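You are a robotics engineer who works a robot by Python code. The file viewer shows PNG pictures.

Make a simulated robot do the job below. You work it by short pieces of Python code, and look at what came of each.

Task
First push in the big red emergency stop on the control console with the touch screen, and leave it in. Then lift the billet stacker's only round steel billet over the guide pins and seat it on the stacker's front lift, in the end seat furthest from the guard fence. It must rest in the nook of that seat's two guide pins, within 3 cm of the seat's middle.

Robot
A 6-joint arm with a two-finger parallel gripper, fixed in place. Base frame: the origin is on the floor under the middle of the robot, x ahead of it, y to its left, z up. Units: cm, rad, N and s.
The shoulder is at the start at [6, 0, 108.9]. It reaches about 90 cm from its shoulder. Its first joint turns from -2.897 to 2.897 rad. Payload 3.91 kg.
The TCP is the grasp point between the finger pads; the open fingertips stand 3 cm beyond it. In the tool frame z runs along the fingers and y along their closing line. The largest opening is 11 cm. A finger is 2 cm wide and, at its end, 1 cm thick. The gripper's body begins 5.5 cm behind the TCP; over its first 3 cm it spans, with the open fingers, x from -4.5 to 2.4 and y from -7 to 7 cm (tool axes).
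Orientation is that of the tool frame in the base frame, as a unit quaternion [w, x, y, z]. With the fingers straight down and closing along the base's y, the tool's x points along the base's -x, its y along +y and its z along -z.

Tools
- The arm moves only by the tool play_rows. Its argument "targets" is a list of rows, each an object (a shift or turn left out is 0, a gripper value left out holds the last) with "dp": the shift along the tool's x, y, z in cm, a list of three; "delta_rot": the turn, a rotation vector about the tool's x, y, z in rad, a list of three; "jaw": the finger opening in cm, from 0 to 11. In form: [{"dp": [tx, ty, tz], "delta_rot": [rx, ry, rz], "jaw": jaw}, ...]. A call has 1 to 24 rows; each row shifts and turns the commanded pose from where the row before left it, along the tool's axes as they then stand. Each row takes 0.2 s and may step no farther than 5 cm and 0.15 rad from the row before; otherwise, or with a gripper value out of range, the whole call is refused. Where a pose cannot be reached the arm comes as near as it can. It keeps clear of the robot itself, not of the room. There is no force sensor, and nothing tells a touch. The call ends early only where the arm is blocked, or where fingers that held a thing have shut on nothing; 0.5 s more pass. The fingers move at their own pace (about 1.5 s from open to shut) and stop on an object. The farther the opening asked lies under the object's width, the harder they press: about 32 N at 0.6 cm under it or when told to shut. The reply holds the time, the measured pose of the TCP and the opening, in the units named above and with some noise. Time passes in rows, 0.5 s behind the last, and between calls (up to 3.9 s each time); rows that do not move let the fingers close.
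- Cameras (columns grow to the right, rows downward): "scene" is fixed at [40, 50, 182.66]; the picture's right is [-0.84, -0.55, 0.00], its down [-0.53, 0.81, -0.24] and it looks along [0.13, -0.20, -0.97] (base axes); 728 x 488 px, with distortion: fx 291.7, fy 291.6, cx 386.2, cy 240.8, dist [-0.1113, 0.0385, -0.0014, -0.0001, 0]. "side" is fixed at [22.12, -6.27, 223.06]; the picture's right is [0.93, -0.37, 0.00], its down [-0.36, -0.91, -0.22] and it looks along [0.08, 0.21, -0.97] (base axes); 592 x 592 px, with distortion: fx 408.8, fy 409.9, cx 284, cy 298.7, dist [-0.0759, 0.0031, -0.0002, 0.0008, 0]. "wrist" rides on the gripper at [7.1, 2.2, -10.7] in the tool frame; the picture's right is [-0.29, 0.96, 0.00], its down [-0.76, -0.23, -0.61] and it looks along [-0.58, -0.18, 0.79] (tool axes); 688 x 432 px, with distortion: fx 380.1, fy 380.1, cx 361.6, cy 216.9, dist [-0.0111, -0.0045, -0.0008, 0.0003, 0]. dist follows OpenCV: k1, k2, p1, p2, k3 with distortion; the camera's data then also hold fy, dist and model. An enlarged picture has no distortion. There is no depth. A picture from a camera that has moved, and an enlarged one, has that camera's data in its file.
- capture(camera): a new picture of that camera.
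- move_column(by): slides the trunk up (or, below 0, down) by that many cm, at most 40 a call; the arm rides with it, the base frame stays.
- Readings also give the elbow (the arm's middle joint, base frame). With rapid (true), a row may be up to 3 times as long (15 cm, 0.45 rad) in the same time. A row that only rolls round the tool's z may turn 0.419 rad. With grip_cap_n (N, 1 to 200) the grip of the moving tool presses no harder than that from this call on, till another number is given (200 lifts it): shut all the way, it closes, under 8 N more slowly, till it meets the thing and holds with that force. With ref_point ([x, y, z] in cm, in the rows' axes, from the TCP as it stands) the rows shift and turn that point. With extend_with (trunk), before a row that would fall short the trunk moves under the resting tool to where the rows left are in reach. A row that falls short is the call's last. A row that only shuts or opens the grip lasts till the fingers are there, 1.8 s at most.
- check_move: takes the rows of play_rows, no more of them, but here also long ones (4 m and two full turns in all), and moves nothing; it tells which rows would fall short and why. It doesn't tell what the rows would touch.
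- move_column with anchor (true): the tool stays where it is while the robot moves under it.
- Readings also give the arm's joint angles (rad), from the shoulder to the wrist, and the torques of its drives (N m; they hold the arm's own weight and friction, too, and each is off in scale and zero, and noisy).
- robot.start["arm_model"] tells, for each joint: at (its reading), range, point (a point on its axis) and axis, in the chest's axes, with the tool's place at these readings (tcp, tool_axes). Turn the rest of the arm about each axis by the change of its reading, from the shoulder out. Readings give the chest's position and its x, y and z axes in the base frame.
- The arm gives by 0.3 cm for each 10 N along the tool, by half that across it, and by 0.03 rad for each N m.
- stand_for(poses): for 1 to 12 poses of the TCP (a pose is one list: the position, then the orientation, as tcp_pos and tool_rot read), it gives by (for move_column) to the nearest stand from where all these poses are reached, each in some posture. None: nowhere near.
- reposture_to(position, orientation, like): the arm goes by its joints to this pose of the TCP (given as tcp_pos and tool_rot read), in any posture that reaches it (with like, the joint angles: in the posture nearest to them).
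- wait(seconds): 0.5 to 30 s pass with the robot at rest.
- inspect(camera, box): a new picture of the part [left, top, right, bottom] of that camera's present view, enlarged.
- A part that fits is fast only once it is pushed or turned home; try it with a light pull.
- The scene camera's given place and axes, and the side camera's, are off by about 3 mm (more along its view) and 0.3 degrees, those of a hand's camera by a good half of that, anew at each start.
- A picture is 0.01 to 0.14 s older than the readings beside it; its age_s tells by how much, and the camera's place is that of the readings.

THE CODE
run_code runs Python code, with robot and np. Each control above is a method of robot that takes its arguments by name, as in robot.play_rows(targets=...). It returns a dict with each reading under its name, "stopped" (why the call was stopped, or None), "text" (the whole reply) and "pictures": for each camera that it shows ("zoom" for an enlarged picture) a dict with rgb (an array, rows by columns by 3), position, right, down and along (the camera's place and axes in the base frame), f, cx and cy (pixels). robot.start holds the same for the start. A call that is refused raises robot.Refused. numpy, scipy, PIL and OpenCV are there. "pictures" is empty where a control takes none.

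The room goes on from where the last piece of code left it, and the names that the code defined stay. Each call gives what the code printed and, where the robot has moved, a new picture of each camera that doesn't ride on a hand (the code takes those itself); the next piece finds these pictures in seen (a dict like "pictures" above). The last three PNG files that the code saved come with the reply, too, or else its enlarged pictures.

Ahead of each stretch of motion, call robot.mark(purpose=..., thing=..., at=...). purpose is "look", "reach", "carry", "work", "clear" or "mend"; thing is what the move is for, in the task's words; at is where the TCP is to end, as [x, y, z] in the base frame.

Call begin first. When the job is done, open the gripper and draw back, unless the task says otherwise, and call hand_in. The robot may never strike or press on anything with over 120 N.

Request:
begin()

```text
The code runs in /workdir/runs/start0.
time: 0.0
tcp_pos: [34.54, 11.81, 130.76]
tool_rot: [0.0, -0.001, 1.0, -0.001]
opening: 10.99
joint angles: [-0.394, 0.016, 0.0, 1.288, 0.0, 1.838, 0.394]
joint torques: [0.32, -6.02, 0.19, -7.45, 0.19, 0.07, 0.01]
elbow: [3.73, -0.97, 145.08]
trunk travel left (down, up): [-52.9, 6.1]
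chest position: [0.09, 0.04, 108.95]
chest axes: [[1.0, 0.0, -0.0001], [0.0, 1.0, -0.0006], [0.0001, 0.0006, 1.0]]
at 0 s; pictures: scene, side
```

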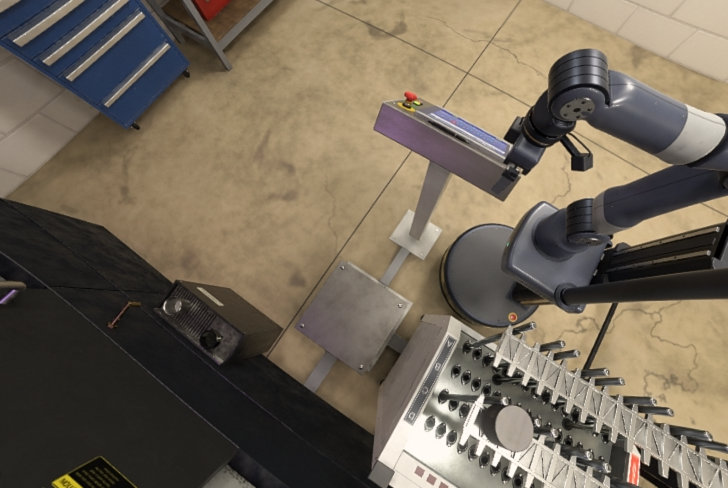

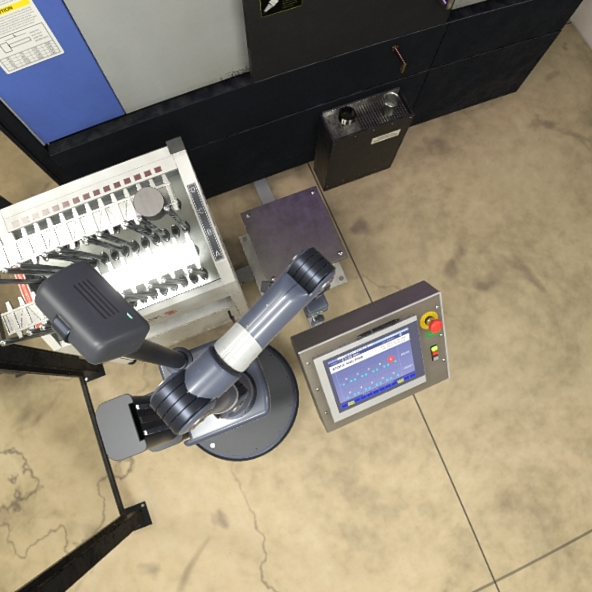

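```python
import numpy as np, cv2
from PIL import Image
print(robot.start.keys())
print(robot.start['arm_model'])
for k,v in robot.start['pictures'].items():
    print(k,{a:b for a,b in v.items() if a!='rgb'})
def save(p,name): Image.fromarray(np.asarray(p['rgb']).astype(np.uint8)).save(name)
z1=robot.inspect(camera='side',box=[0,130,260,390]); 
print(z1['text']); print({a:b for a,b in z1['pictures']['zoom'].items() if a!='rgb'}, z1['pictures']['zoom']['rgb'].shape)
save(z1['pictures']['zoom'],'a.png')
z2=robot.inspect(camera='scene',box=[380,288,680,488]); save(z2['pictures']['zoom'],'b.png')
w=robot.capture(camera='wrist'); save(w['pictures']['wrist'],'c.png')
```

```text
dict_keys(['stopped', 'text', 'time', 'tcp_pos', 'tool_rot', 'opening', 'joint angles', 'joint torques', 'elbow', 'trunk travel left (down, up)', 'chest position', 'chest axes', 'pictures', 'arm_model'])
{'at': [-0.39392, 0.01641, 0.0, 1.28735, -0.00017, 1.83783, 0.39375], 'range': [[-2.86234, 2.86234], [-1.46608, 2.05949], [0.0, 0.0], [0.03491, 2.6529], [-2.86234, 2.86234], [-2.00713, 2.00713], [-3.00197, 3.00197]], 'point': [[5.99, -0.06, -16.55], [5.99, -0.07, 0.02], [6.15, -0.01, 10.94], [3.76, -1.01, 36.46], [14.07, 3.27, 36.41], [34.42, 11.72, 42.44], [34.42, 11.73, 35.44]], 'axis': [[0.0001, 0.0006, -1.0], [-0.3838, 0.9234, 0.0005], [0.0, 0.0, 0.0], [-0.3838, 0.9234, 0.0005], [0.8907, 0.37, 0.2642], [-0.3838, 0.9234, 0.0004], [0.0002, 0.0006, -1.0]], 'slides': [False, False, False, False, False, False, False], 'tcp': [34.43, 11.74, 21.94], 'tool_axes': [[-1.0, -0.0001, -0.0002], [-0.0001, 1.0, 0.0006], [0.0002, 0.0006, -1.0]]}
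scene {'position': array([ 40.  ,  50.  , 182.66]), 'right': array([-0.8369, -0.5473,  0.    ]), 'down': array([-0.5315,  0.8127, -0.2386]), 'along': array([ 0.1306, -0.1997, -0.9711]), 'f': 291.7, 'cx': 386.2, 'cy': 240.8, 'fy': 291.6, 'dist': array([-1.113e-01,  3.850e-02, -1.400e-03, -1.000e-04,  0.000e+00]), 'model': 'radial', 'age_s': 0.086}
wrist {'position': array([ 27.23,  14.11, 141.51]), 'right': array([2.907e-01, 9.568e-01, 3.000e-04]), 'down': array([ 0.7591, -0.2308,  0.6086]), 'along': array([ 0.5824, -0.1767, -0.7934]), 'f': 380.1, 'cx': 361.6, 'cy': 216.9, 'fy': 380.1, 'dist': array([-0.0111, -0.0045, -0.0008,  0.0003,  0.    ]), 'model': 'radial', 'age_s': 0.038}
side {'position': array([ 22.12,  -6.27, 223.06]), 'right': array([ 0.9291, -0.3699,  0.    ]), 'down': array([-0.3606, -0.9058, -0.2224]), 'along': array([ 0.0822,  0.2066, -0.975 ]), 'f': 408.8, 'cx': 284.0, 'cy': 298.7, 'fy': 409.9, 'dist': array([-0.0759,  0.0031, -0.0002,  0.0008,  0.    ]), 'model': 'radial', 'age_s': 0.074}
2.14 times; it has an f, cx and cy of its own
{'position': array([ 22.12,  -6.27, 223.06]), 'right': array([ 0.9291, -0.3699,  0.    ]), 'down': array([-0.3606, -0.9058, -0.2224]), 'along': array([ 0.0822,  0.2066, -0.975 ]), 'f': 874.9, 'cx': 643.3, 'cy': 384.4, 'age_s': 0.074} (592, 592, 3)
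at 0 s; pictures: a.png, b.png, c.png
```

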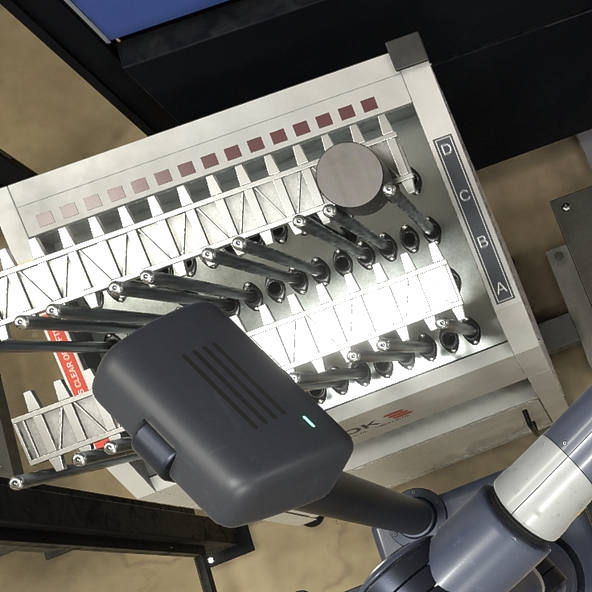

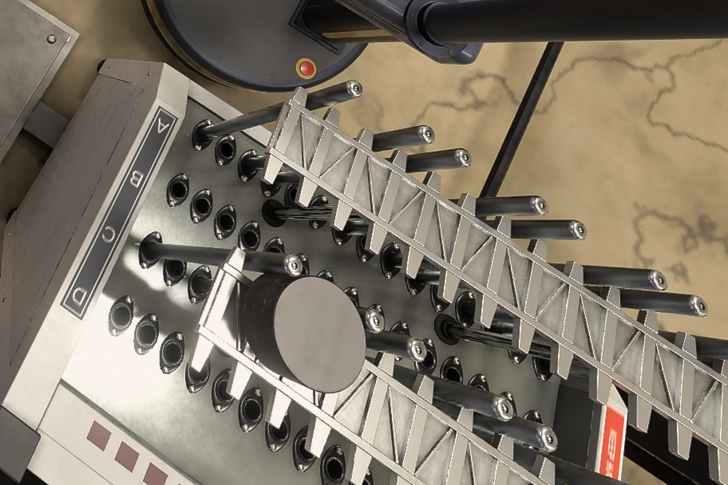

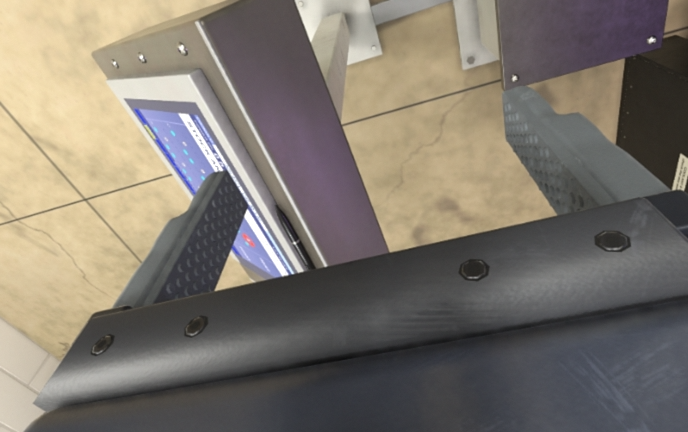

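```python
Z={}
def zoom(cam,box,name):
    z=robot.inspect(camera=cam,box=box); p=z['pictures']['zoom']; Z[name]=p; save(p,name+'.png'); print(name,z['text'],p['rgb'].shape,p['f'],p['cx'],p['cy']); return p
zoom('side',[385,275,485,375],'es_side')
zoom('scene',[365,70,485,150],'es_scene')
zoom('side',[280,260,470,450],'con_side')
```

```text
es_side 5.71 times; it has an f, cx and cy of its own (592, 592, 3) 2333.5 -579.3 142.7
es_scene 5.59 times; it has an f, cx and cy of its own (485, 728, 3) 1629.2 136.2 997.5
con_side 3.03 times; it has an f, cx and cy of its own (592, 592, 3) 1240.5 12.4 120.1
at 0 s; pictures: es_side.png, es_scene.png, con_side.png
```

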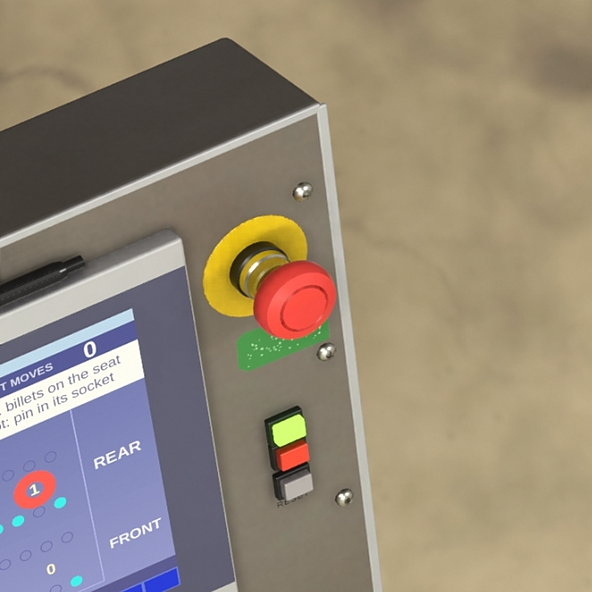

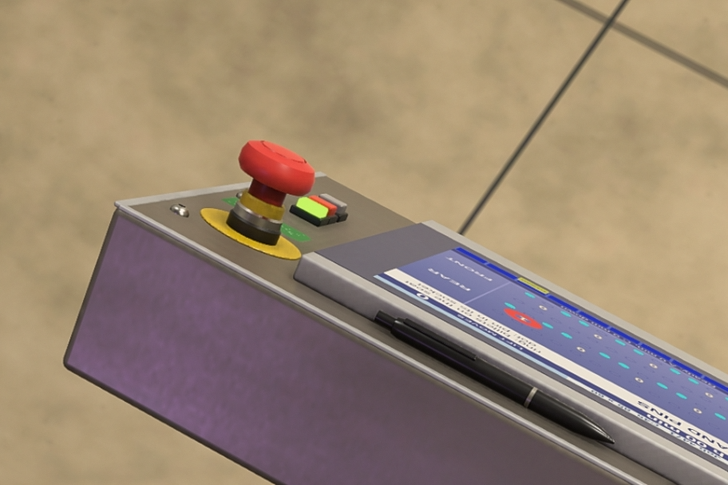

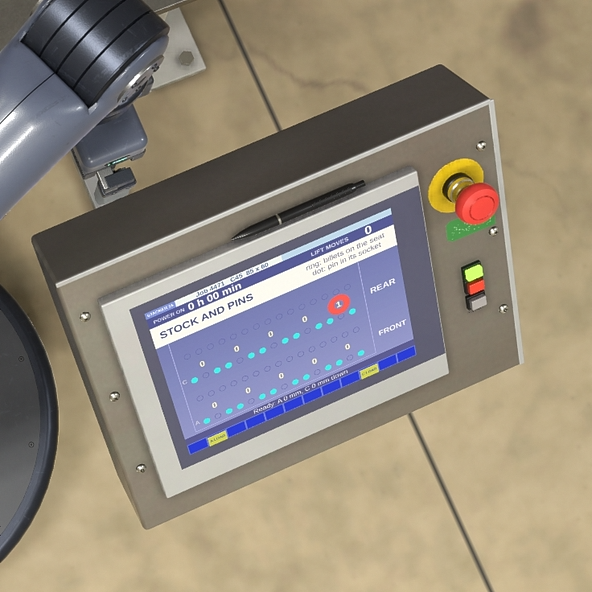

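```python
zoom('side',[120,170,220,270],'b_side')
zoom('side',[130,230,230,330],'f_side')
zoom('scene',[435,305,585,405],'f_scene')
```

```text
b_side 5.72 times; it has an f, cx and cy of its own (592, 592, 3) 2339.8 959.1 753.0
f_side 5.80 times; it has an f, cx and cy of its own (592, 592, 3) 2369.9 905.3 405.7
f_scene 4.32 times; it has an f, cx and cy of its own (485, 728, 3) 1259.9 -204.8 -280.3
at 0 s; pictures: b_side.png, f_side.png, f_scene.png
```

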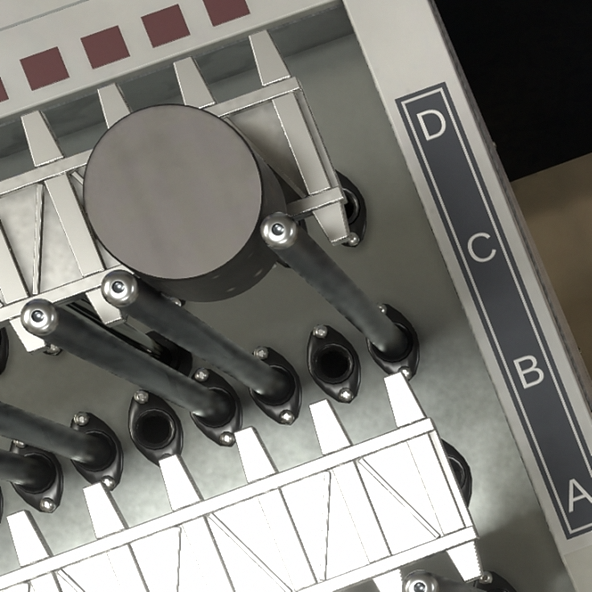

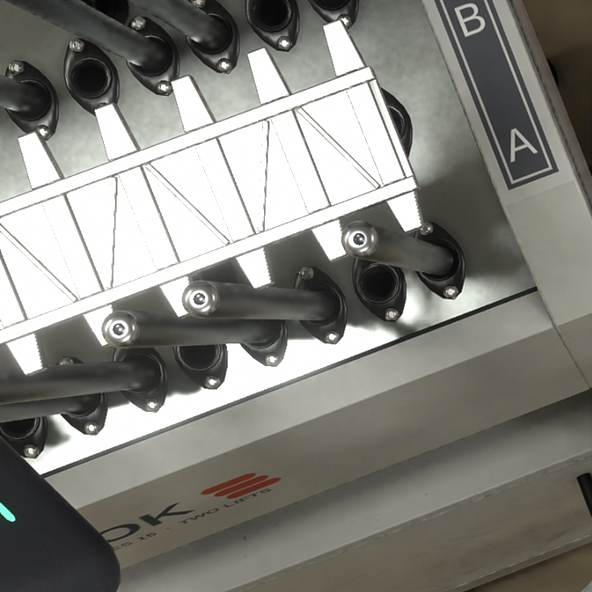

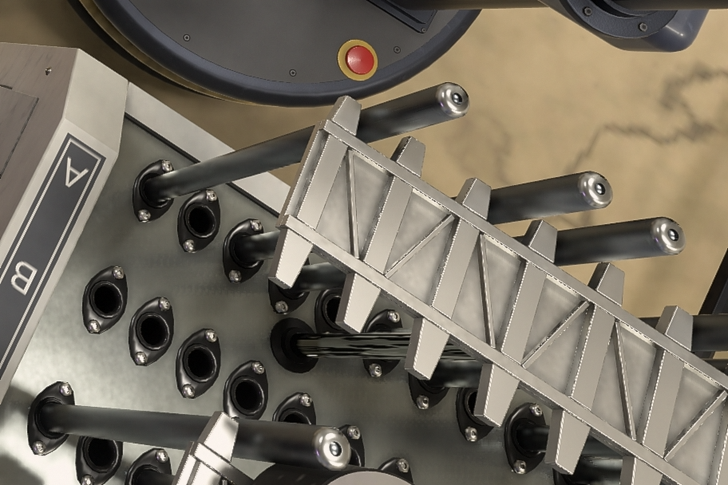

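```python
zoom('scene',[435,375,585,475],'b_scene')
zoom('scene',[488,328,728,488],'all_scene')
zoom('side',[0,230,300,592],'fence_side')
```

```text
b_scene 4.12 times; it has an f, cx and cy of its own (485, 728, 3) 1201.5 -185.7 -569.0
all_scene 2.68 times; it has an f, cx and cy of its own (485, 728, 3) 782.7 -273.7 -240.1
fence_side 1.51 times; it has an f, cx and cy of its own (592, 592, 3) 616.8 518.7 107.8
at 0 s; pictures: b_scene.png, all_scene.png, fence_side.png
```

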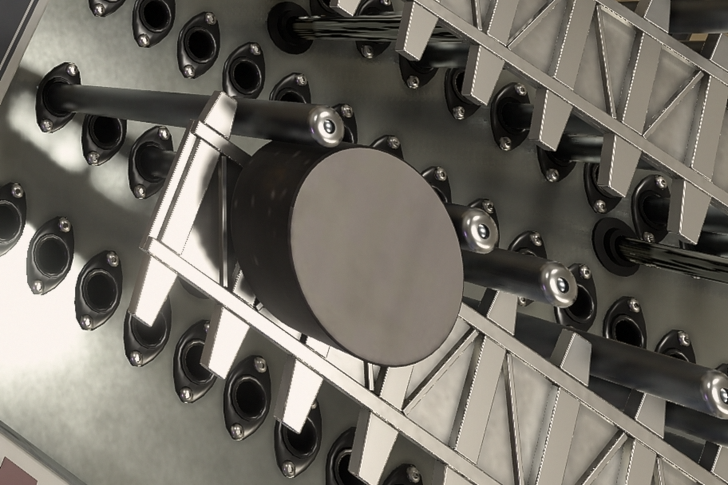

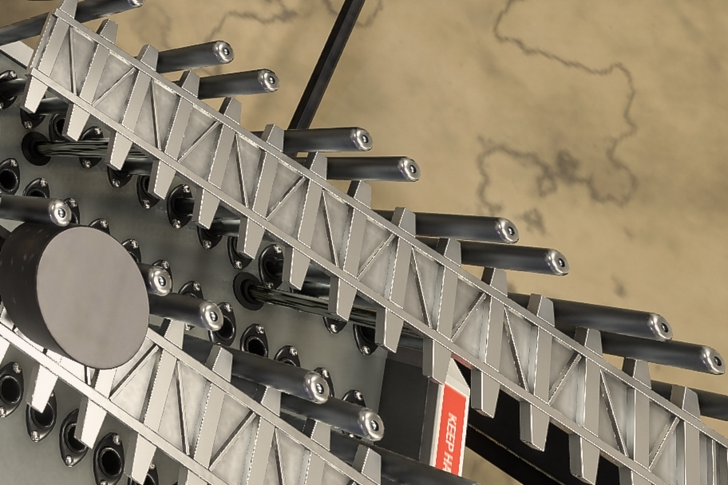

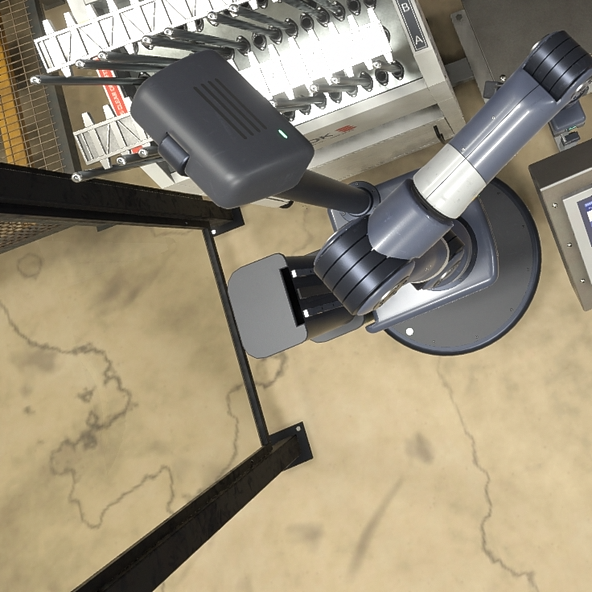

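```python
def ray(p,u,v):
    if 'dist' in p and p.get('dist') is not None:
        K=np.array([[p['f'],0,p['cx']],[0,p.get('fy',p['f']),p['cy']],[0,0,1]])
        x,y=cv2.undistortPoints(np.array([[[u,v]]],float),K,np.array(p['dist'],float))[0,0]
    else:
        x=(u-p['cx'])/p['f']; y=(v-p['cy'])/p['f']
    d=np.array(p['right'])*x+np.array(p['down'])*y+np.array(p['along'])
    return np.array(p['position'],float), d/np.linalg.norm(d)
def proj(p,X):
    X=np.atleast_2d(X)-p['position']
    c=np.stack([X@p['right'],X@p['down'],X@p['along']],1)
    if 'dist' in p and p.get('dist') is not None:
        K=np.array([[p['f'],0,p['cx']],[0,p.get('fy',p['f']),p['cy']],[0,0,1]])
        return cv2.projectPoints(c.reshape(-1,1,3),np.zeros(3),np.zeros(3),K,np.array(p['dist'],float))[0].reshape(-1,2)
    return np.stack([c[:,0]/c[:,2]*p['f']+p['cx'],c[:,1]/c[:,2]*p['f']+p['cy']],1)
def tri(*obs):
    A=np.zeros((3,3));b=np.zeros(3);rs=[]
    for n,u,v in obs:
        o,d=ray(Z[n],u,v); M=np.eye(3)-np.outer(d,d); A+=M;b+=M@o; rs.append((o,d))
    X=np.linalg.solve(A,b)
    return X,[round(float(np.linalg.norm(np.cross(X-o,d))),2) for o,d in rs]
np.set_printoptions(precision=3,suppress=True)
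P={}
for n,o in dict(
 A1top=(('f_side',358,239),('f_scene',455,99)),
 A2top=(('f_side',199,298),('f_scene',597,189)),
 A3top=(('f_side',119,329),('f_scene',670,236)),
 C1top=(('b_side',278,231),('b_scene',328,126)),
 C2top=(('b_side',119,288),('b_scene',482,231)),
 C3top=(('b_side',38,317),('b_scene',562,285)),
 bil=(('b_side',173,191),('b_scene',376,256)),
 A1base=(('f_side',438,261),('f_scene',155,190)),
 Asock=(('f_side',379,284),('f_scene',200,221)),
 C1base=(('b_side',393,342),('b_scene',58,97)),
 Csock=(('b_side',333,363),('b_scene',103,129)),
 Flift_c1=(('f_side',416,180),('f_scene',323,121)),
 Flift_c2=(('f_side',372,69),('f_scene',281,224)),
 Ftooth1=(('f_side',335,23),('f_scene',281,283)),
 Ftooth2=(('f_side',257,50),('f_scene',350,327)),
 Ftooth3=(('f_side',180,78),('f_scene',418,373)),
 es_top=(('es_side',303,305),('es_scene',281,153)),
 es_base=(('es_side',256,266),('es_scene',251,233)),
 screw=(('es_side',303,191),('es_scene',180,210)),
 corner=(('es_side',324,105),('es_scene',116,204)),
 corner_b=(('es_side',227,38),('es_scene',65,364)),
 green=(('es_side',289,431),('es_scene',312,207)),
 one=(('es_side',35,490),('es_scene',523,318)),
 zero=(('es_side',90,349),('es_scene',423,296)),
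 scr_corner=(('es_side',132,309),('es_scene',374,275)),
 low_corner=(('con_side',523,363),('es_scene',322,173)),
 ).items():
    X,e=tri(*o);P[n]=X;print(n,X,e)
```

```text
A1top [  9.767  34.112 114.61 ] [0.3, 0.3]
A2top [  1.826  34.137 114.679] [0.31, 0.31]
A3top [ -2.2    34.145 114.611] [0.35, 0.35]
C1top [  9.757  51.899 119.262] [0.34, 0.34]
C2top [  1.813  51.878 119.39 ] [0.37, 0.37]
C3top [ -2.18   51.854 119.463] [0.37, 0.37]
bil [  5.775  55.436 119.903] [0.39, 0.39]
A1base [ 9.859 44.629 77.428] [0.34, 0.34]
Asock [ 5.799 44.664 77.3  ] [0.39, 0.39]
C1base [ 9.877 62.561 82.01 ] [0.36, 0.36]
Csock [ 5.869 62.617 81.969] [0.31, 0.31]
Flift_c1 [ 12.913  37.956 109.167] [0.25, 0.25]
Flift_c2 [ 12.778  44.038 110.114] [0.33, 0.33]
Ftooth1 [ 11.863  46.66  111.129] [0.41, 0.41]
Ftooth2 [  7.854  46.618 111.305] [0.34, 0.34]
Ftooth3 [  3.829  46.66  111.21 ] [0.3, 0.3]
es_top [ 67.775  -5.848 112.03 ] [0.12, 0.12]
es_base [ 67.719  -3.221 108.933] [0.16, 0.16]
screw [ 70.649  -0.788 111.141] [0.13, 0.13]
corner [ 72.365   2.507 113.747] [0.12, 0.12]
corner_b [ 72.075   7.999 107.715] [0.16, 0.16]
green [ 68.175 -11.438 102.253] [0.14, 0.14]
one [ 53.775  -9.23  105.525] [0.18, 0.18]
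zero [ 57.874  -3.938 110.228] [0.18, 0.18]
scr_corner [ 60.337  -2.951 111.131] [0.15, 0.15]
low_corner [ 72.747 -22.124  91.664] [0.19, 0.19]
at 0 s; pictures: none, as the robot has not moved
```

```python
from scipy.spatial.transform import Rotation as Rot, Slerp
def q2R(q): return Rot.from_quat([q[1],q[2],q[3],q[0]]).as_matrix()
def R2q(R):
    x,y,z,w=Rot.from_matrix(R).as_quat(); return [float(w),float(x),float(y),float(z)]
def unit(v): v=np.array(v,float); return v/np.linalg.norm(v)
def frame(z,xh):
    z=unit(z); x=unit(np.array(xh)-np.dot(xh,z)*z); return np.stack([x,np.cross(z,x),z],1)
def rows_from(p0,R0,poses,jaws=None):
    rows=[];p,R=np.array(p0,float),R0
    for i,(p1,R1) in enumerate(poses):
        r={'dp':[float(a) for a in R.T@(np.array(p1)-p)],'delta_rot':[float(a) for a in Rot.from_matrix(R.T@R1).as_rotvec()]}
        if jaws is not None and jaws[i] is not None: r['jaw']=float(jaws[i])
        rows.append(r);p,R=np.array(p1,float),R1
    return rows
AM=robot.start['arm_model']
def fk(q,chest=np.array([0.09,0.04,108.95])):
    pts=[np.array(a,float) for a in AM['point']]; ax=[np.array(a,float) for a in AM['axis']]
    tcp=np.array(AM['tcp'],float); T=np.array(AM['tool_axes'],float).T
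    for i in range(7):
        if np.linalg.norm(ax[i])<.5: continue
        Rm=Rot.from_rotvec(unit(ax[i])*(q[i]-AM['at'][i])).as_matrix()
        for j in range(i+1,7): pts[j]=pts[i]+Rm@(pts[j]-pts[i]); ax[j]=Rm@ax[j]
        tcp=pts[i]+Rm@(tcp-pts[i]); T=Rm@T
    return tcp+chest,T,[a+chest for a in pts],ax
from scipy.optimize import least_squares
def ik(p,R,q0,chest=np.array([0.09,0.04,108.95])):
    idx=[0,1,3,4,5,6]
    def f(x):
        q=np.zeros(7);q[idx]=x; t,T,_,_=fk(q,chest)
        return np.r_[t-p,20*Rot.from_matrix(R.T@T).as_rotvec()]
    s=least_squares(f,np.array(q0)[idx]); q=np.zeros(7);q[idx]=s.x
    return q,np.linalg.norm(s.fun)
cp=np.array(robot.start['tcp_pos'],float); cR=q2R(robot.start['tool_rot'])
nc=unit([0.0,-0.668,0.744]); es=P['es_top'].copy()
q0=robot.start['joint angles']
for lean in [0,0.1,0.2,0.3,0.4]:
    Rp=frame(-nc+np.array([lean,0,0]),[-1,0,0])
    for d in [4,-2]:
        p=es+d*nc-3*Rp[:,2]
        print(lean,d,p,*ik(p,Rp,q0))
    print(robot.check_move(targets=rows_from(cp,cR,[(es+4*nc-3*Rp[:,2],Rp),(es-2*nc-3*Rp[:,2],Rp)]))['text'])
ns=np.array([0,-np.sin(np.radians(15)),np.cos(np.radians(15))]); ss=np.array([0,ns[2],-ns[1]])
Rg=frame(-ns,-ss)
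g=P['bil']-2*ns
for p in [g+10*ns,g,g-18.4*ss+10*ns,g-18.4*ss]:
    print(p,*ik(p,Rg,[-1.57,0,0,1.3,0,1.5,0]))
zoom('side',[280,260,360,340],'grip_side'); zoom('scene',[485,110,605,190],'grip_scene'); zoom('side',[315,315,425,425],'screen0');
```

```text
0 4 [ 67.775 -10.525 117.239] [ 0.374  1.312  0.    -0.171  0.824  2.131  0.037] 0.04436983989578954
0 -2 [ 67.775  -6.516 112.774] [ 0.316  1.105  0.     0.376  0.72   1.848 -0.178] 4.622917851491646e-14
would fall short: row 1 (row 1: joint 5 at its end (1 is at the shoulder); short by 1.1 cm and 0.017 rad; another posture of the arm reaches the last pose; with extend_with the robot looks for a place from which the rows are in reach)
0.1 4 [ 67.476 -10.515 117.228] [ 0.386  1.07   0.     0.312  0.752  1.869 -0.158] 1.625882655112739e-13
0.1 -2 [ 67.476  -6.506 112.763] [ 0.327  1.003  0.     0.571  0.728  1.687 -0.245] 1.723651106462313e-11
every row is in reach
0.2 4 [ 67.186 -10.486 117.196] [ 0.396  0.962  0.     0.522  0.756  1.706 -0.233] 8.951637440008402e-15
0.2 -2 [ 67.186  -6.477 112.731] [ 0.335  0.922  0.     0.728  0.752  1.543 -0.302] 1.1751464223261502e-13
every row is in reach
0.3 4 [ 66.913 -10.44  117.145] [ 0.405  0.88   0.     0.682  0.777  1.564 -0.291] 2.1561874944875793e-14
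0.3 -2 [ 66.913  -6.432 112.68 ] [ 0.341  0.855  0.     0.861  0.786  1.411 -0.355] 2.2263809237180293e-14
every row is in reach
0.4 4 [ 66.661 -10.381 117.079] [ 0.411  0.814  0.     0.814  0.808  1.438 -0.344] 3.18612381542285e-14
0.4 -2 [ 66.661  -6.373 112.615] [ 0.345  0.799  0.     0.975  0.83   1.291 -0.408] 2.6170503417435623e-14
every row is in reach
[  5.775  53.365 127.63 ] [-1.577  0.498  0.     0.834 -0.002  1.548  0.006] 2.6948029548109834e-14
[  5.775  55.954 117.971] [-1.577  0.571  0.     1.014 -0.002  1.295  0.006] 3.6847638139776356e-14
[  5.775  35.592 122.868] [-1.581 -0.008  0.     1.57  -0.003  1.319  0.01 ] 3.4881755581711713e-13
[  5.775  38.181 113.209] [-1.58   0.125  0.     1.735 -0.003  1.02   0.01 ] 2.2855106402825628e-14
grip_side 7.38 times; it has an f, cx and cy of its own (592, 592, 3) 3016.1 29.6 286.2
grip_scene 5.43 times; it has an f, cx and cy of its own (485, 728, 3) 1583.4 -544.9 762.1
screen0 5.28 times; it has an f, cx and cy of its own (592, 592, 3) 2156.5 -163.9 -84.7
at 0 s; pictures: scene, side, grip_side.png, grip_scene.png, screen0.png
```

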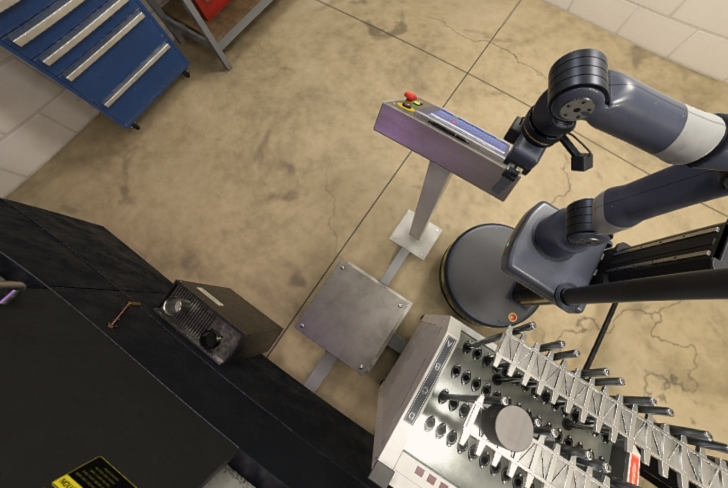

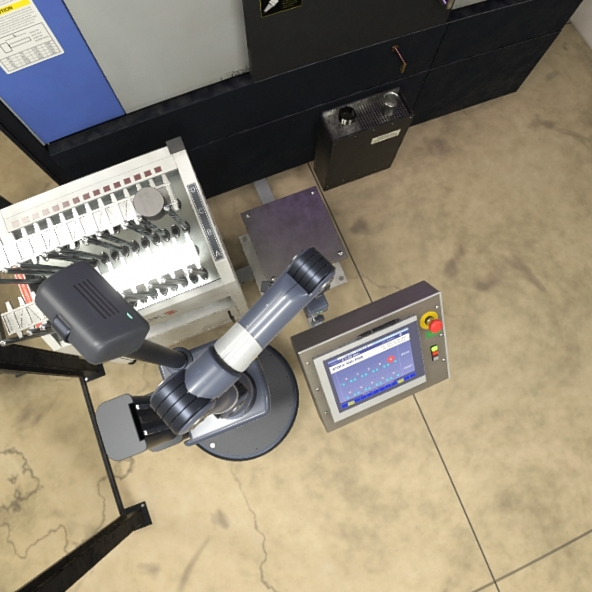

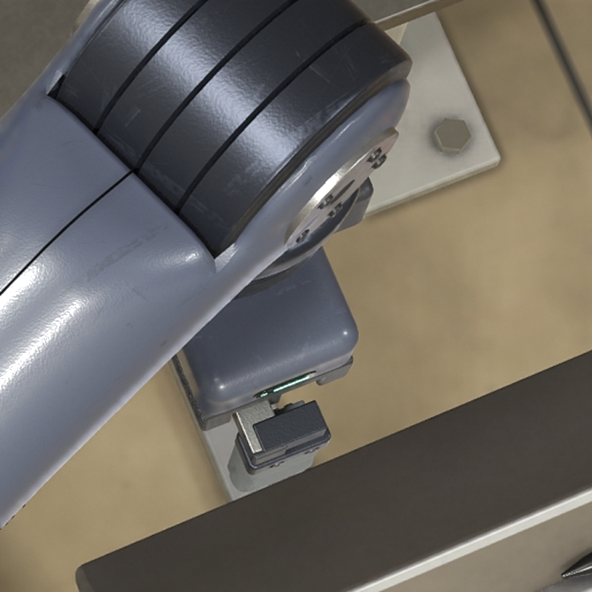

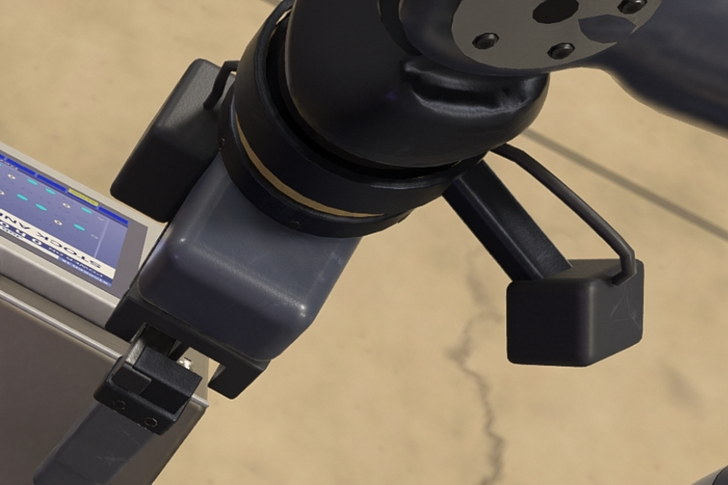

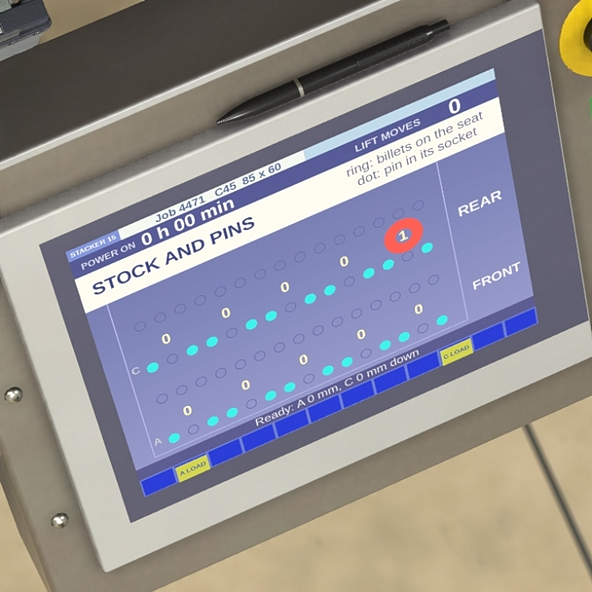

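```python
def bez(ctrl,t):
    c=[np.array(a,float) for a in ctrl]
    while len(c)>1: c=[(1-t)*a+t*b for a,b in zip(c[:-1],c[1:])]
    return c[0]
def ease(n,a=0.3):
    t=(np.arange(n)+.5)/n; v=np.minimum(1,np.minimum(t,1-t)/a); v=np.sin(v*np.pi/2); s=np.cumsum(v); return s/s[-1]
def path(ctrl,R0,R1,n,r0=0,r1=1,a=0.3):
    ts=np.linspace(0,1,400); C=np.array([bez(ctrl,t) for t in ts]); L=np.r_[0,np.cumsum(np.linalg.norm(np.diff(C,axis=0),axis=1))]
    sl=Slerp([0,1],Rot.from_matrix([R0,R1])); out=[]
    for s in ease(n,a):
        out.append((bez(ctrl,np.interp(s*L[-1],L,ts)),sl(float(np.clip((s-r0)/(r1-r0),0,1))).as_matrix()))
    return out
def show(r):
    print(r['text'])
    Rm=q2R(r['tool_rot']); print('meas-cmd (base)',np.array(r['tcp_pos'])-cp,'(tool)',cR.T@(np.array(r['tcp_pos'])-cp),'rot',Rot.from_matrix(cR.T@Rm).as_rotvec())
def play(poses,jaws=None,**kw):
    global cp,cR,last
    rows=rows_from(cp,cR,poses,jaws)
    r=robot.play_rows(targets=rows,**kw); cp,cR=np.array(poses[-1][0],float),poses[-1][1]; last=r; show(r); return r
def wrist(name):
    p=robot.capture(camera='wrist')['pictures']['wrist']; Z[name]=p; save(p,name+'.png'); return p
Rp=frame(-nc+np.array([0.18,0,0]),[-1,0,0])
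pre=es+3.5*nc-3*Rp[:,2]+np.array([0.3,0,0])
ps=path([cp,cp+np.array([10,-9,0]),pre+6*nc+np.array([-4,0,0]),pre],cR,Rp,14,r1=0.95)
rows=rows_from(cp,cR,ps)
print([round(np.linalg.norm(r['dp']),1) for r in rows],[round(np.linalg.norm(r['delta_rot']),2) for r in rows])
for p,R in ps: print(p+3*R[:,2], (p+3*R[:,2]-P['es_base'])@nc)
chk=robot.check_move(targets=rows)['text']; print(chk)
if 'every row is in reach' in chk:
    robot.mark(purpose='reach',thing='big red emergency stop',at=[float(a) for a in pre])
    play(ps,[0]*len(ps))
    wrist('w1'); zoom('scene',[375,60,465,120],'es_scene1'); zoom('side',[395,290,485,380],'es_side1')
```

```text
[np.float64(0.7), np.float64(2.1), np.float64(3.2), np.float64(3.8), np.float64(4.0), np.float64(4.0), np.float64(4.0), np.float64(4.0), np.float64(4.0), np.float64(4.0), np.float64(3.8), np.float64(3.2), np.float64(2.1), np.float64(0.7)] [np.float64(0.01), np.float64(0.04), np.float64(0.06), np.float64(0.07), np.float64(0.07), np.float64(0.07), np.float64(0.07), np.float64(0.07), np.float64(0.07), np.float64(0.07), np.float64(0.07), np.float64(0.06), np.float64(0.01), np.float64(0.0)]
[ 35.1    11.348 127.751] 4.269378163300459
[ 36.702  10.045 127.64 ] 5.057163560637111
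[ 39.121   8.094 127.291] 6.100823489046799
[ 42.02    5.792 126.666] 7.173889614649961
[ 45.022   3.461 125.844] 8.119097504249476
[ 48.03    1.193 124.879] 8.916402463499631
[ 51.051  -1.    123.788] 9.570179802192241
[ 54.096  -3.099 122.575] 10.069832008563754
[ 57.174  -5.068 121.231] 10.385108175794668
[ 60.301  -6.839 119.728] 10.449742011761034
[ 63.389  -8.214 118.063] 10.129308387996687
[ 66.004  -8.797 116.42 ] 9.296142081513867
[ 67.616  -8.523 115.106] 8.135958342745791
[ 68.075  -8.186 114.635] 7.55978673521448
every row is in reach
time: 3.8
tcp_pos: [67.4, -10.28, 116.81]
tool_rot: [0.083, 0.033, 0.93, 0.356]
opening: 0.01
joint angles: [0.391, 0.977, 0.0, 0.499, 0.75, 1.724, -0.222]
joint torques: [0.5, -22.42, 0.28, -7.17, 0.96, 0.16, 0.01]
elbow: [32.64, -10.92, 131.76]
joints allow a turn about the tool's z of: [3.142, -2.793]
trunk travel left (down, up): [-52.9, 6.1]
chest position: [0.01, 0.08, 108.9]
chest axes: [[1.0, 0.0, -0.0011], [0.0, 1.0, 0.0001], [0.0011, -0.0001, 1.0]]
meas-cmd (base) [-0.143 -0.121 -0.022] (tool) [ 0.13  -0.104 -0.089] rot [ 0.001 -0.001  0.002]
es_scene1 7.34 times; it has an f, cx and cy of its own (485, 728, 3) 2140.3 104.2 1387.2
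es_side1 6.32 times; it has an f, cx and cy of its own (592, 592, 3) 2582.7 -704.9 61.9
at 4 s; pictures: scene, side, w1.png, es_scene1.png, es_side1.png
```

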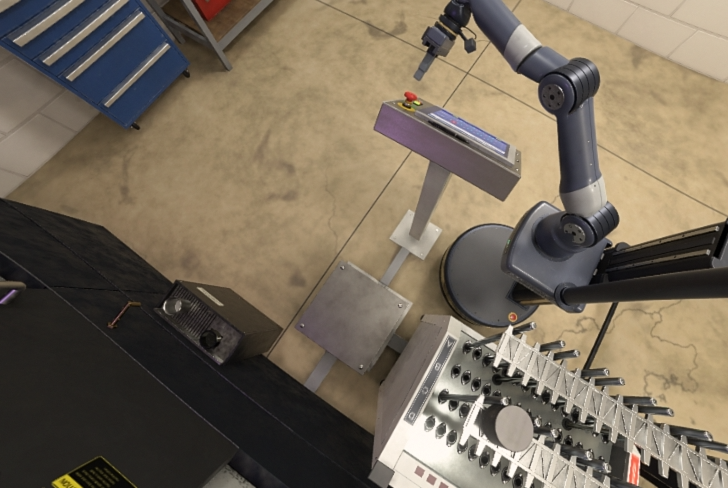

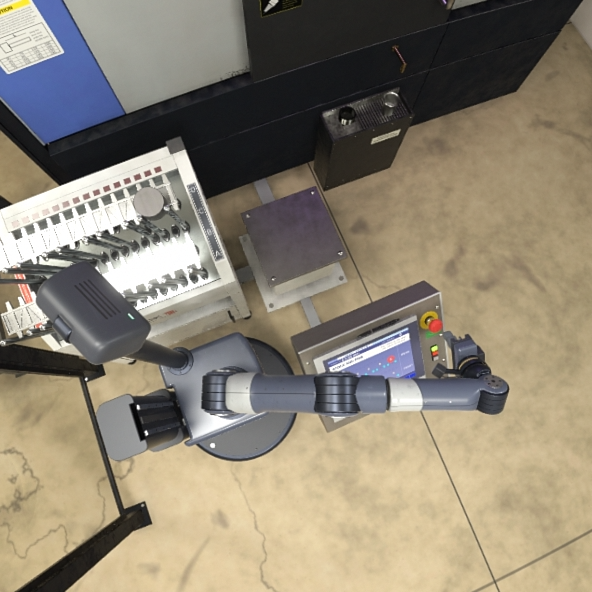

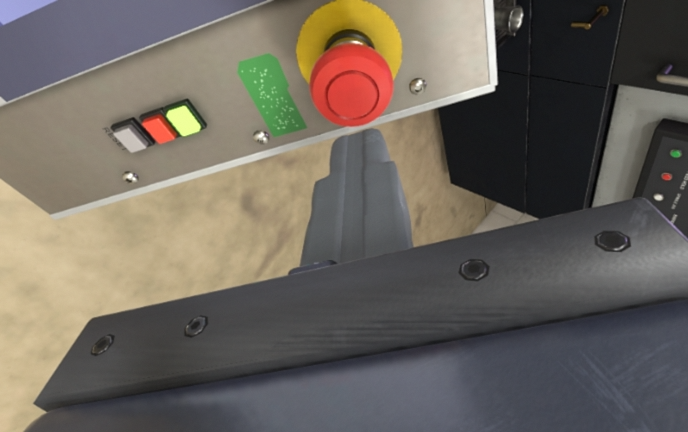

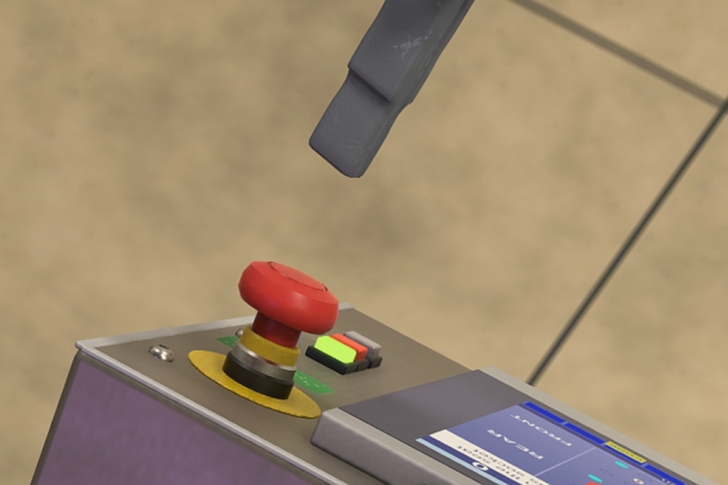

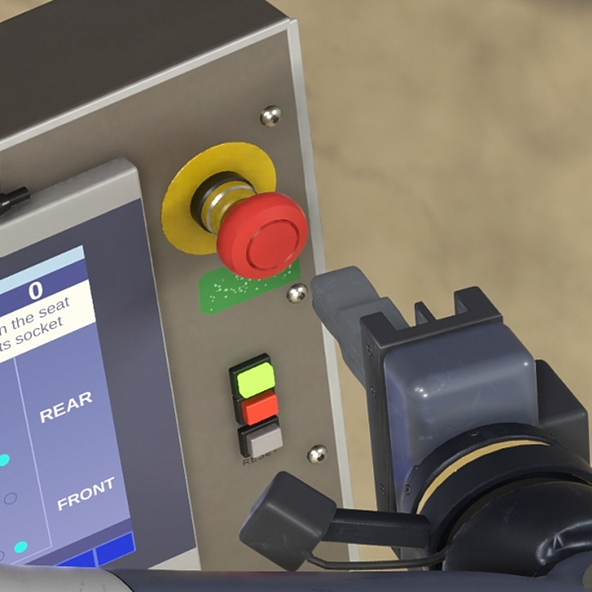

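```python
print(tri(('w1',352,95),('es_side1',272,244),('es_scene1',297,276)))
print(tri(('w1',352,95),('es_side1',272,244)),tri(('w1',352,95),('es_scene1',297,276)))
print('screw',tri(('w1',418,86),('es_side1',270,116),('es_scene1',162,353)))
tip=np.array(last['tcp_pos'])+3*cR[:,2]
print(tip,proj(Z['es_scene1'],tip),proj(Z['es_side1'],tip),proj(Z['w1'],tip))
for sx in(-1,1):
  for sy in(-1,1):
    t=tip+sx*cR[:,0]+sy*cR[:,1]; print(sx,sy,proj(Z['es_scene1'],t),proj(Z['es_side1'],t),proj(Z['w1'],t))
t=tip-3.5*nc;print(proj(Z['es_scene1'],t),proj(Z['es_side1'],t),proj(Z['w1'],t))
```

```text
(array([ 67.509,  -5.862, 112.049]), [0.43, 0.34, 0.09])
(array([ 67.505,  -5.833, 111.963]), [0.38, 0.38]) (array([ 67.341,  -5.806, 112.023]), [0.26, 0.26])
screw (array([ 70.417,  -0.711, 111.079]), [0.4, 0.31, 0.1])
[ 67.931  -8.307 114.613] [[328.714 177.386]] [[320.719 285.518]] [[359.022 159.619]]
-1 -1 [[317.314 160.937]] [[345.823 297.516]] [[343.664 185.338]]
-1 1 [[299.902 160.325]] [[342.358 260.52 ]] [[388.829 173.67 ]]
1 -1 [[356.985 194.125]] [[299.304 310.256]] [[327.647 144.833]]
1 1 [[340.348 194.17 ]] [[295.417 273.426]] [[375.962 131.261]]
[[290.337 271.975]] [[273.141 244.037]] [[355.767 112.76 ]]
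at 4 s; pictures: none, as the robot has not moved
```

```python
Z['w0']=w['pictures']['wrist']
def camof(n):
    p=Z[n]['position']
    return 0 if abs(p[2]-182.66)<.01 else 1 if abs(p[2]-223.06)<.01 else 2
def corr(n,x):
    p=dict(Z[n]); c=camof(n); e=x[6*c:6*c+6]
    A=np.stack([p['right'],p['down'],p['along']],1); p['position']=np.array(p['position'])+A@e[:3]
    A=A@Rot.from_rotvec(e[3:]).as_matrix(); p['right'],p['down'],p['along']=A.T; return p
OBS=dict(
 A1top=[('f_side',358,239),('f_scene',455,99)],
 A2top=[('f_side',199,298),('f_scene',597,189)],
 A3top=[('f_side',119,329),('f_scene',670,236)],
 C1top=[('b_side',278,231),('b_scene',328,126)],
 C2top=[('b_side',119,288),('b_scene',482,231)],
 C3top=[('b_side',38,317),('b_scene',562,285)],
 bil=[('b_side',173,191),('b_scene',376,256)],
 Asock=[('f_side',379,284),('f_scene',200,221)],
 Csock=[('b_side',333,363),('b_scene',103,129)],
 es=[('w1',352,95),('es_side1',272,244),('es_scene1',297,276)],
 screw=[('w1',418,86),('es_side1',270,116),('es_scene1',162,353)],
 screw2=[('w1',261,137),('es_side1',297,293)],
 screw3=[('w1',130,177),('es_side1',317,454)],
 green=[('w1',183,120),('es_side1',256,380),('es_scene1',335,348)],
 corner=[('w1',497,88),('es_side',324,105),('es_scene',116,204)],
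 one=[('es_side',35,490),('es_scene',523,318)],
 ls1=[('w0',182,48),('con_side',85,316)],
 ls2=[('w0',141,58),('con_side',114,396)],
 ls3=[('w0',114,64),('con_side',141,468)],
 tipc=[('w1',378,129),('es_side1',312,279),('es_scene1',349,179)],
 tipd=[('es_side1',357,265),('es_scene1',308,145)],
)
KN=dict(tipc=tip+cR[:,0]*.95+cR[:,1]*.95,tipd=tip-cR[:,0]*.95+cR[:,1]*.95)
def BA():
    global xc,Q
    names=list(OBS); x0=np.r_[np.zeros(18),np.concatenate([tri(*OBS[n])[0] for n in names])]
    sig=np.r_[[.3,.3,.5],[.0052]*3,[.3,.3,.5],[.0052]*3,[.17,.17,.25],[.003]*3]
    def f(x):
        r=[x[:18]/sig]; cs={}
        for i,n in enumerate(names):
            X=x[18+3*i:21+3*i]
            for im,u,v in OBS[n]:
                if im not in cs: cs[im]=corr(im,x)
                r.append((proj(cs[im],X)[0]-[u,v])/(2.0 if camof(im)<2 else 1.5*Z[im]['f']/380))
            if n in KN: r.append((X-KN[n])/.15)
        return np.concatenate(r)
    s=least_squares(f,x0,loss='soft_l1',x_scale='jac'); xc=s.x[:18]; Q={n:s.x[18+3*i:21+3*i] for i,n in enumerate(names)}
    print((xc/sig).reshape(3,6),'rms',np.sqrt(np.mean(s.fun**2)),np.abs(s.fun).max())
    for n in names: print(n,Q[n])
BA()
```

```text
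[[-0.323  0.186  0.868 -0.619  0.041 -0.315]
 [-0.206  0.006 -0.02   0.316 -0.884  0.129]
 [-0.176  0.394  1.117 -0.209  0.085 -0.108]] rms 0.34089805376234206 1.43467630351563
A1top [  9.544  34.429 114.446]
A2top [  1.576  34.444 114.478]
A3top [ -2.467  34.445 114.405]
C1top [  9.534  52.187 119.181]
C2top [  1.554  52.176 119.257]
C3top [ -2.458  52.155 119.31 ]
bil [  5.523  55.732 119.801]
Asock [ 5.474 45.044 77.293]
Csock [ 5.548 62.957 82.062]
es [ 67.546  -5.581 111.528]
screw [ 70.439  -0.412 110.617]
screw2 [ 70.797  -7.991 103.675]
screw3 [ 70.98  -15.471  96.766]
green [ 67.926 -10.987 101.846]
corner [ 72.098   2.968 113.487]
one [ 53.58   -8.847 105.063]
ls1 [ 30.505  -1.217 110.623]
ls2 [ 30.774  -8.785 103.874]
ls3 [ 31.03  -16.249  97.102]
tipc [ 66.938  -7.487 115.186]
tipd [ 68.848  -7.702 115.378]
at 4 s; pictures: none, as the robot has not moved
```

```python
nc=unit([0.0134,-0.669,0.743]); es=Q['es'].copy(); pre=cp.copy()
ps=[(pre-d*nc,Rp) for d in [0.8,2.0,3.1,3.8,4.3,4.75,5.15,5.5,5.8]]
robot.mark(purpose='work',thing='big red emergency stop',at=[float(a) for a in ps[-1][0]])
play(ps)
print('depth',(np.array(last['tcp_pos'])+3*cR[:,2]-es)@nc)
wrist('w2'); zoom('scene',[375,60,465,120],'es_scene2'); zoom('side',[355,280,465,390],'es_side2');
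```

```text
time: 5.8
tcp_pos: [67.15, -7.15, 113.63]
tool_rot: [0.09, 0.033, 0.93, 0.355]
opening: 0.01
joint angles: [0.342, 0.93, 0.0, 0.686, 0.749, 1.58, -0.286]
joint torques: [-7.94, -9.99, 0.27, 0.85, -0.18, 1.66, -0.08]
elbow: [32.09, -9.18, 133.02]
joints allow a turn about the tool's z of: [3.142, -2.618]
trunk travel left (down, up): [-52.9, 6.1]
chest position: [0.0, -0.15, 108.87]
chest axes: [[1.0, -0.0007, -0.0003], [0.0007, 1.0, 0.0013], [0.0003, -0.0013, 1.0]]
meas-cmd (base) [-0.316 -0.872  1.108] (tool) [ 0.061  0.092 -1.441] rot [ 0.002 -0.014 -0.003]
depth -0.3390005295732483
es_scene2 7.34 times; it has an f, cx and cy of its own (485, 728, 3) 2140.3 104.2 1387.2
es_side2 5.23 times; it has an f, cx and cy of its own (592, 592, 3) 2138.7 -372.4 102.6
at 6 s; pictures: scene, side, w2.png, es_scene2.png, es_side2.png
```

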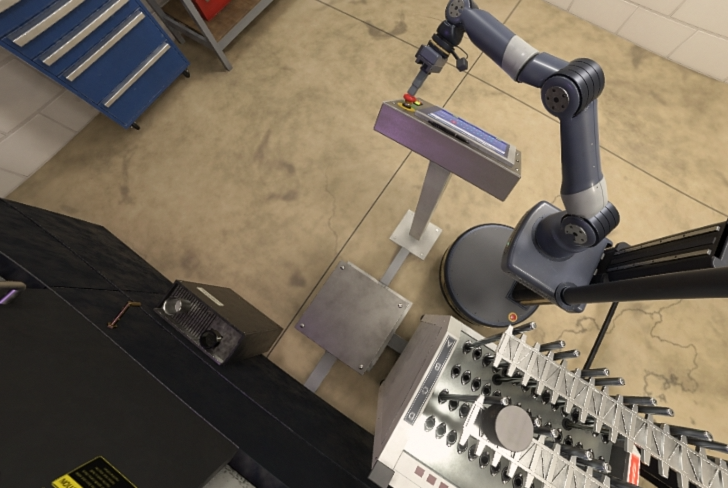

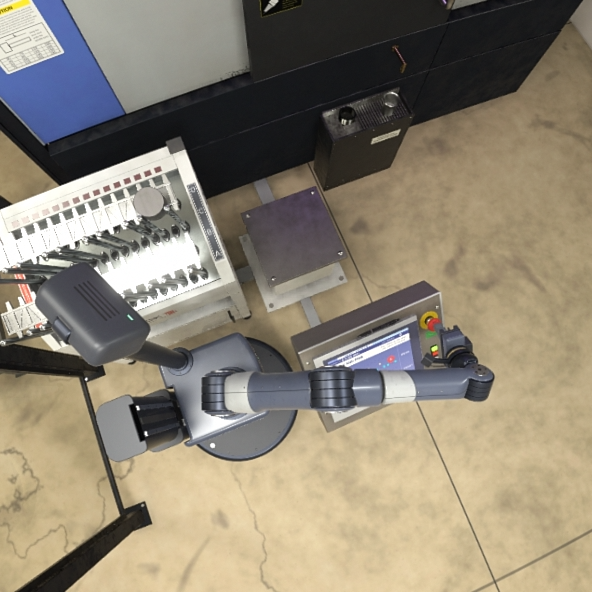

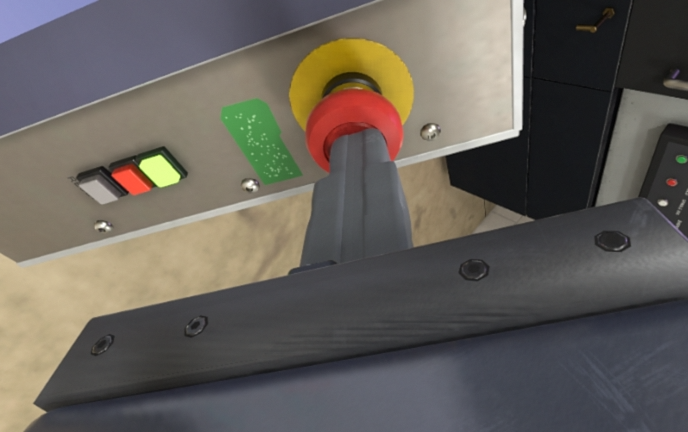

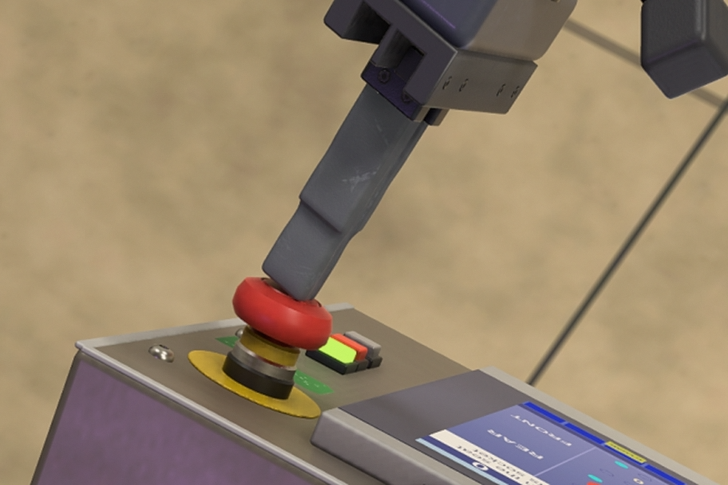

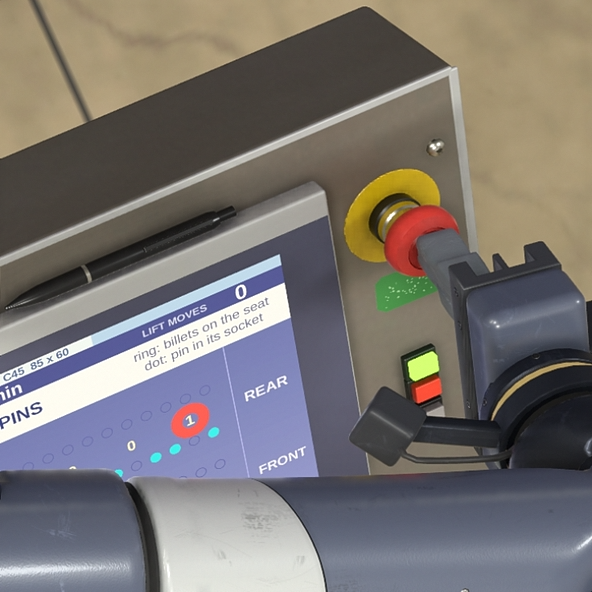

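```python
zoom('scene',[425,100,515,160],'scr2'); zoom('side',[325,350,425,450],'scr2s');
```

```text
scr2 7.44 times; it has an f, cx and cy of its own (485, 728, 3) 2170.1 -282.2 1092.4
scr2s 5.77 times; it has an f, cx and cy of its own (592, 592, 3) 2356.9 -236.8 -295.5
at 6 s; pictures: scr2.png, scr2s.png
```

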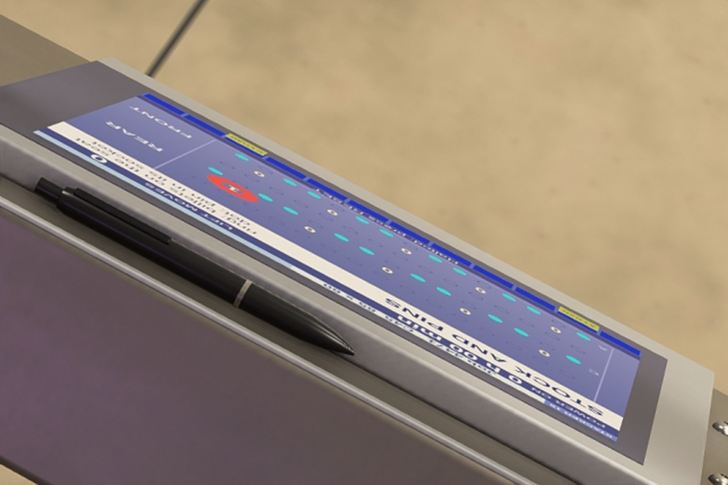

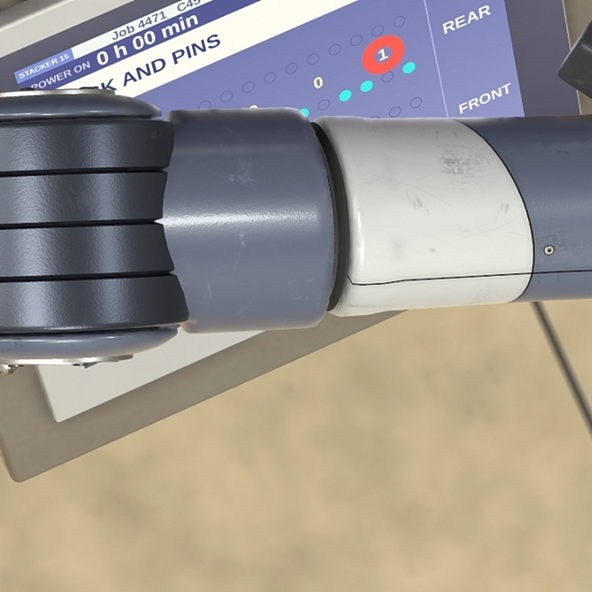

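```python
def rect(n,o,ex,ey,W,H,s):
    p=corr(n,xc); U,V=np.meshgrid(np.arange(int(W*s))/s,np.arange(int(H*s))/s)
    X=o+U.reshape(-1,1)*ex+V.reshape(-1,1)*ey; uv=proj(p,X).reshape(U.shape+(2,)).astype(np.float32)
    return cv2.remap(np.asarray(p['rgb']).astype(np.uint8),uv[...,0],uv[...,1],cv2.INTER_CUBIC)
ex=unit([1,0.02,0]); ey=unit(np.cross(ex,nc)); print(ey)
im=rect('scr2',Q['one']-20*ex-10*ey,ex,ey,30,22,28); Image.fromarray(im).save('r.png')
```

```text
[ 0.015 -0.743 -0.669]
at 6 s; pictures: r.png
```

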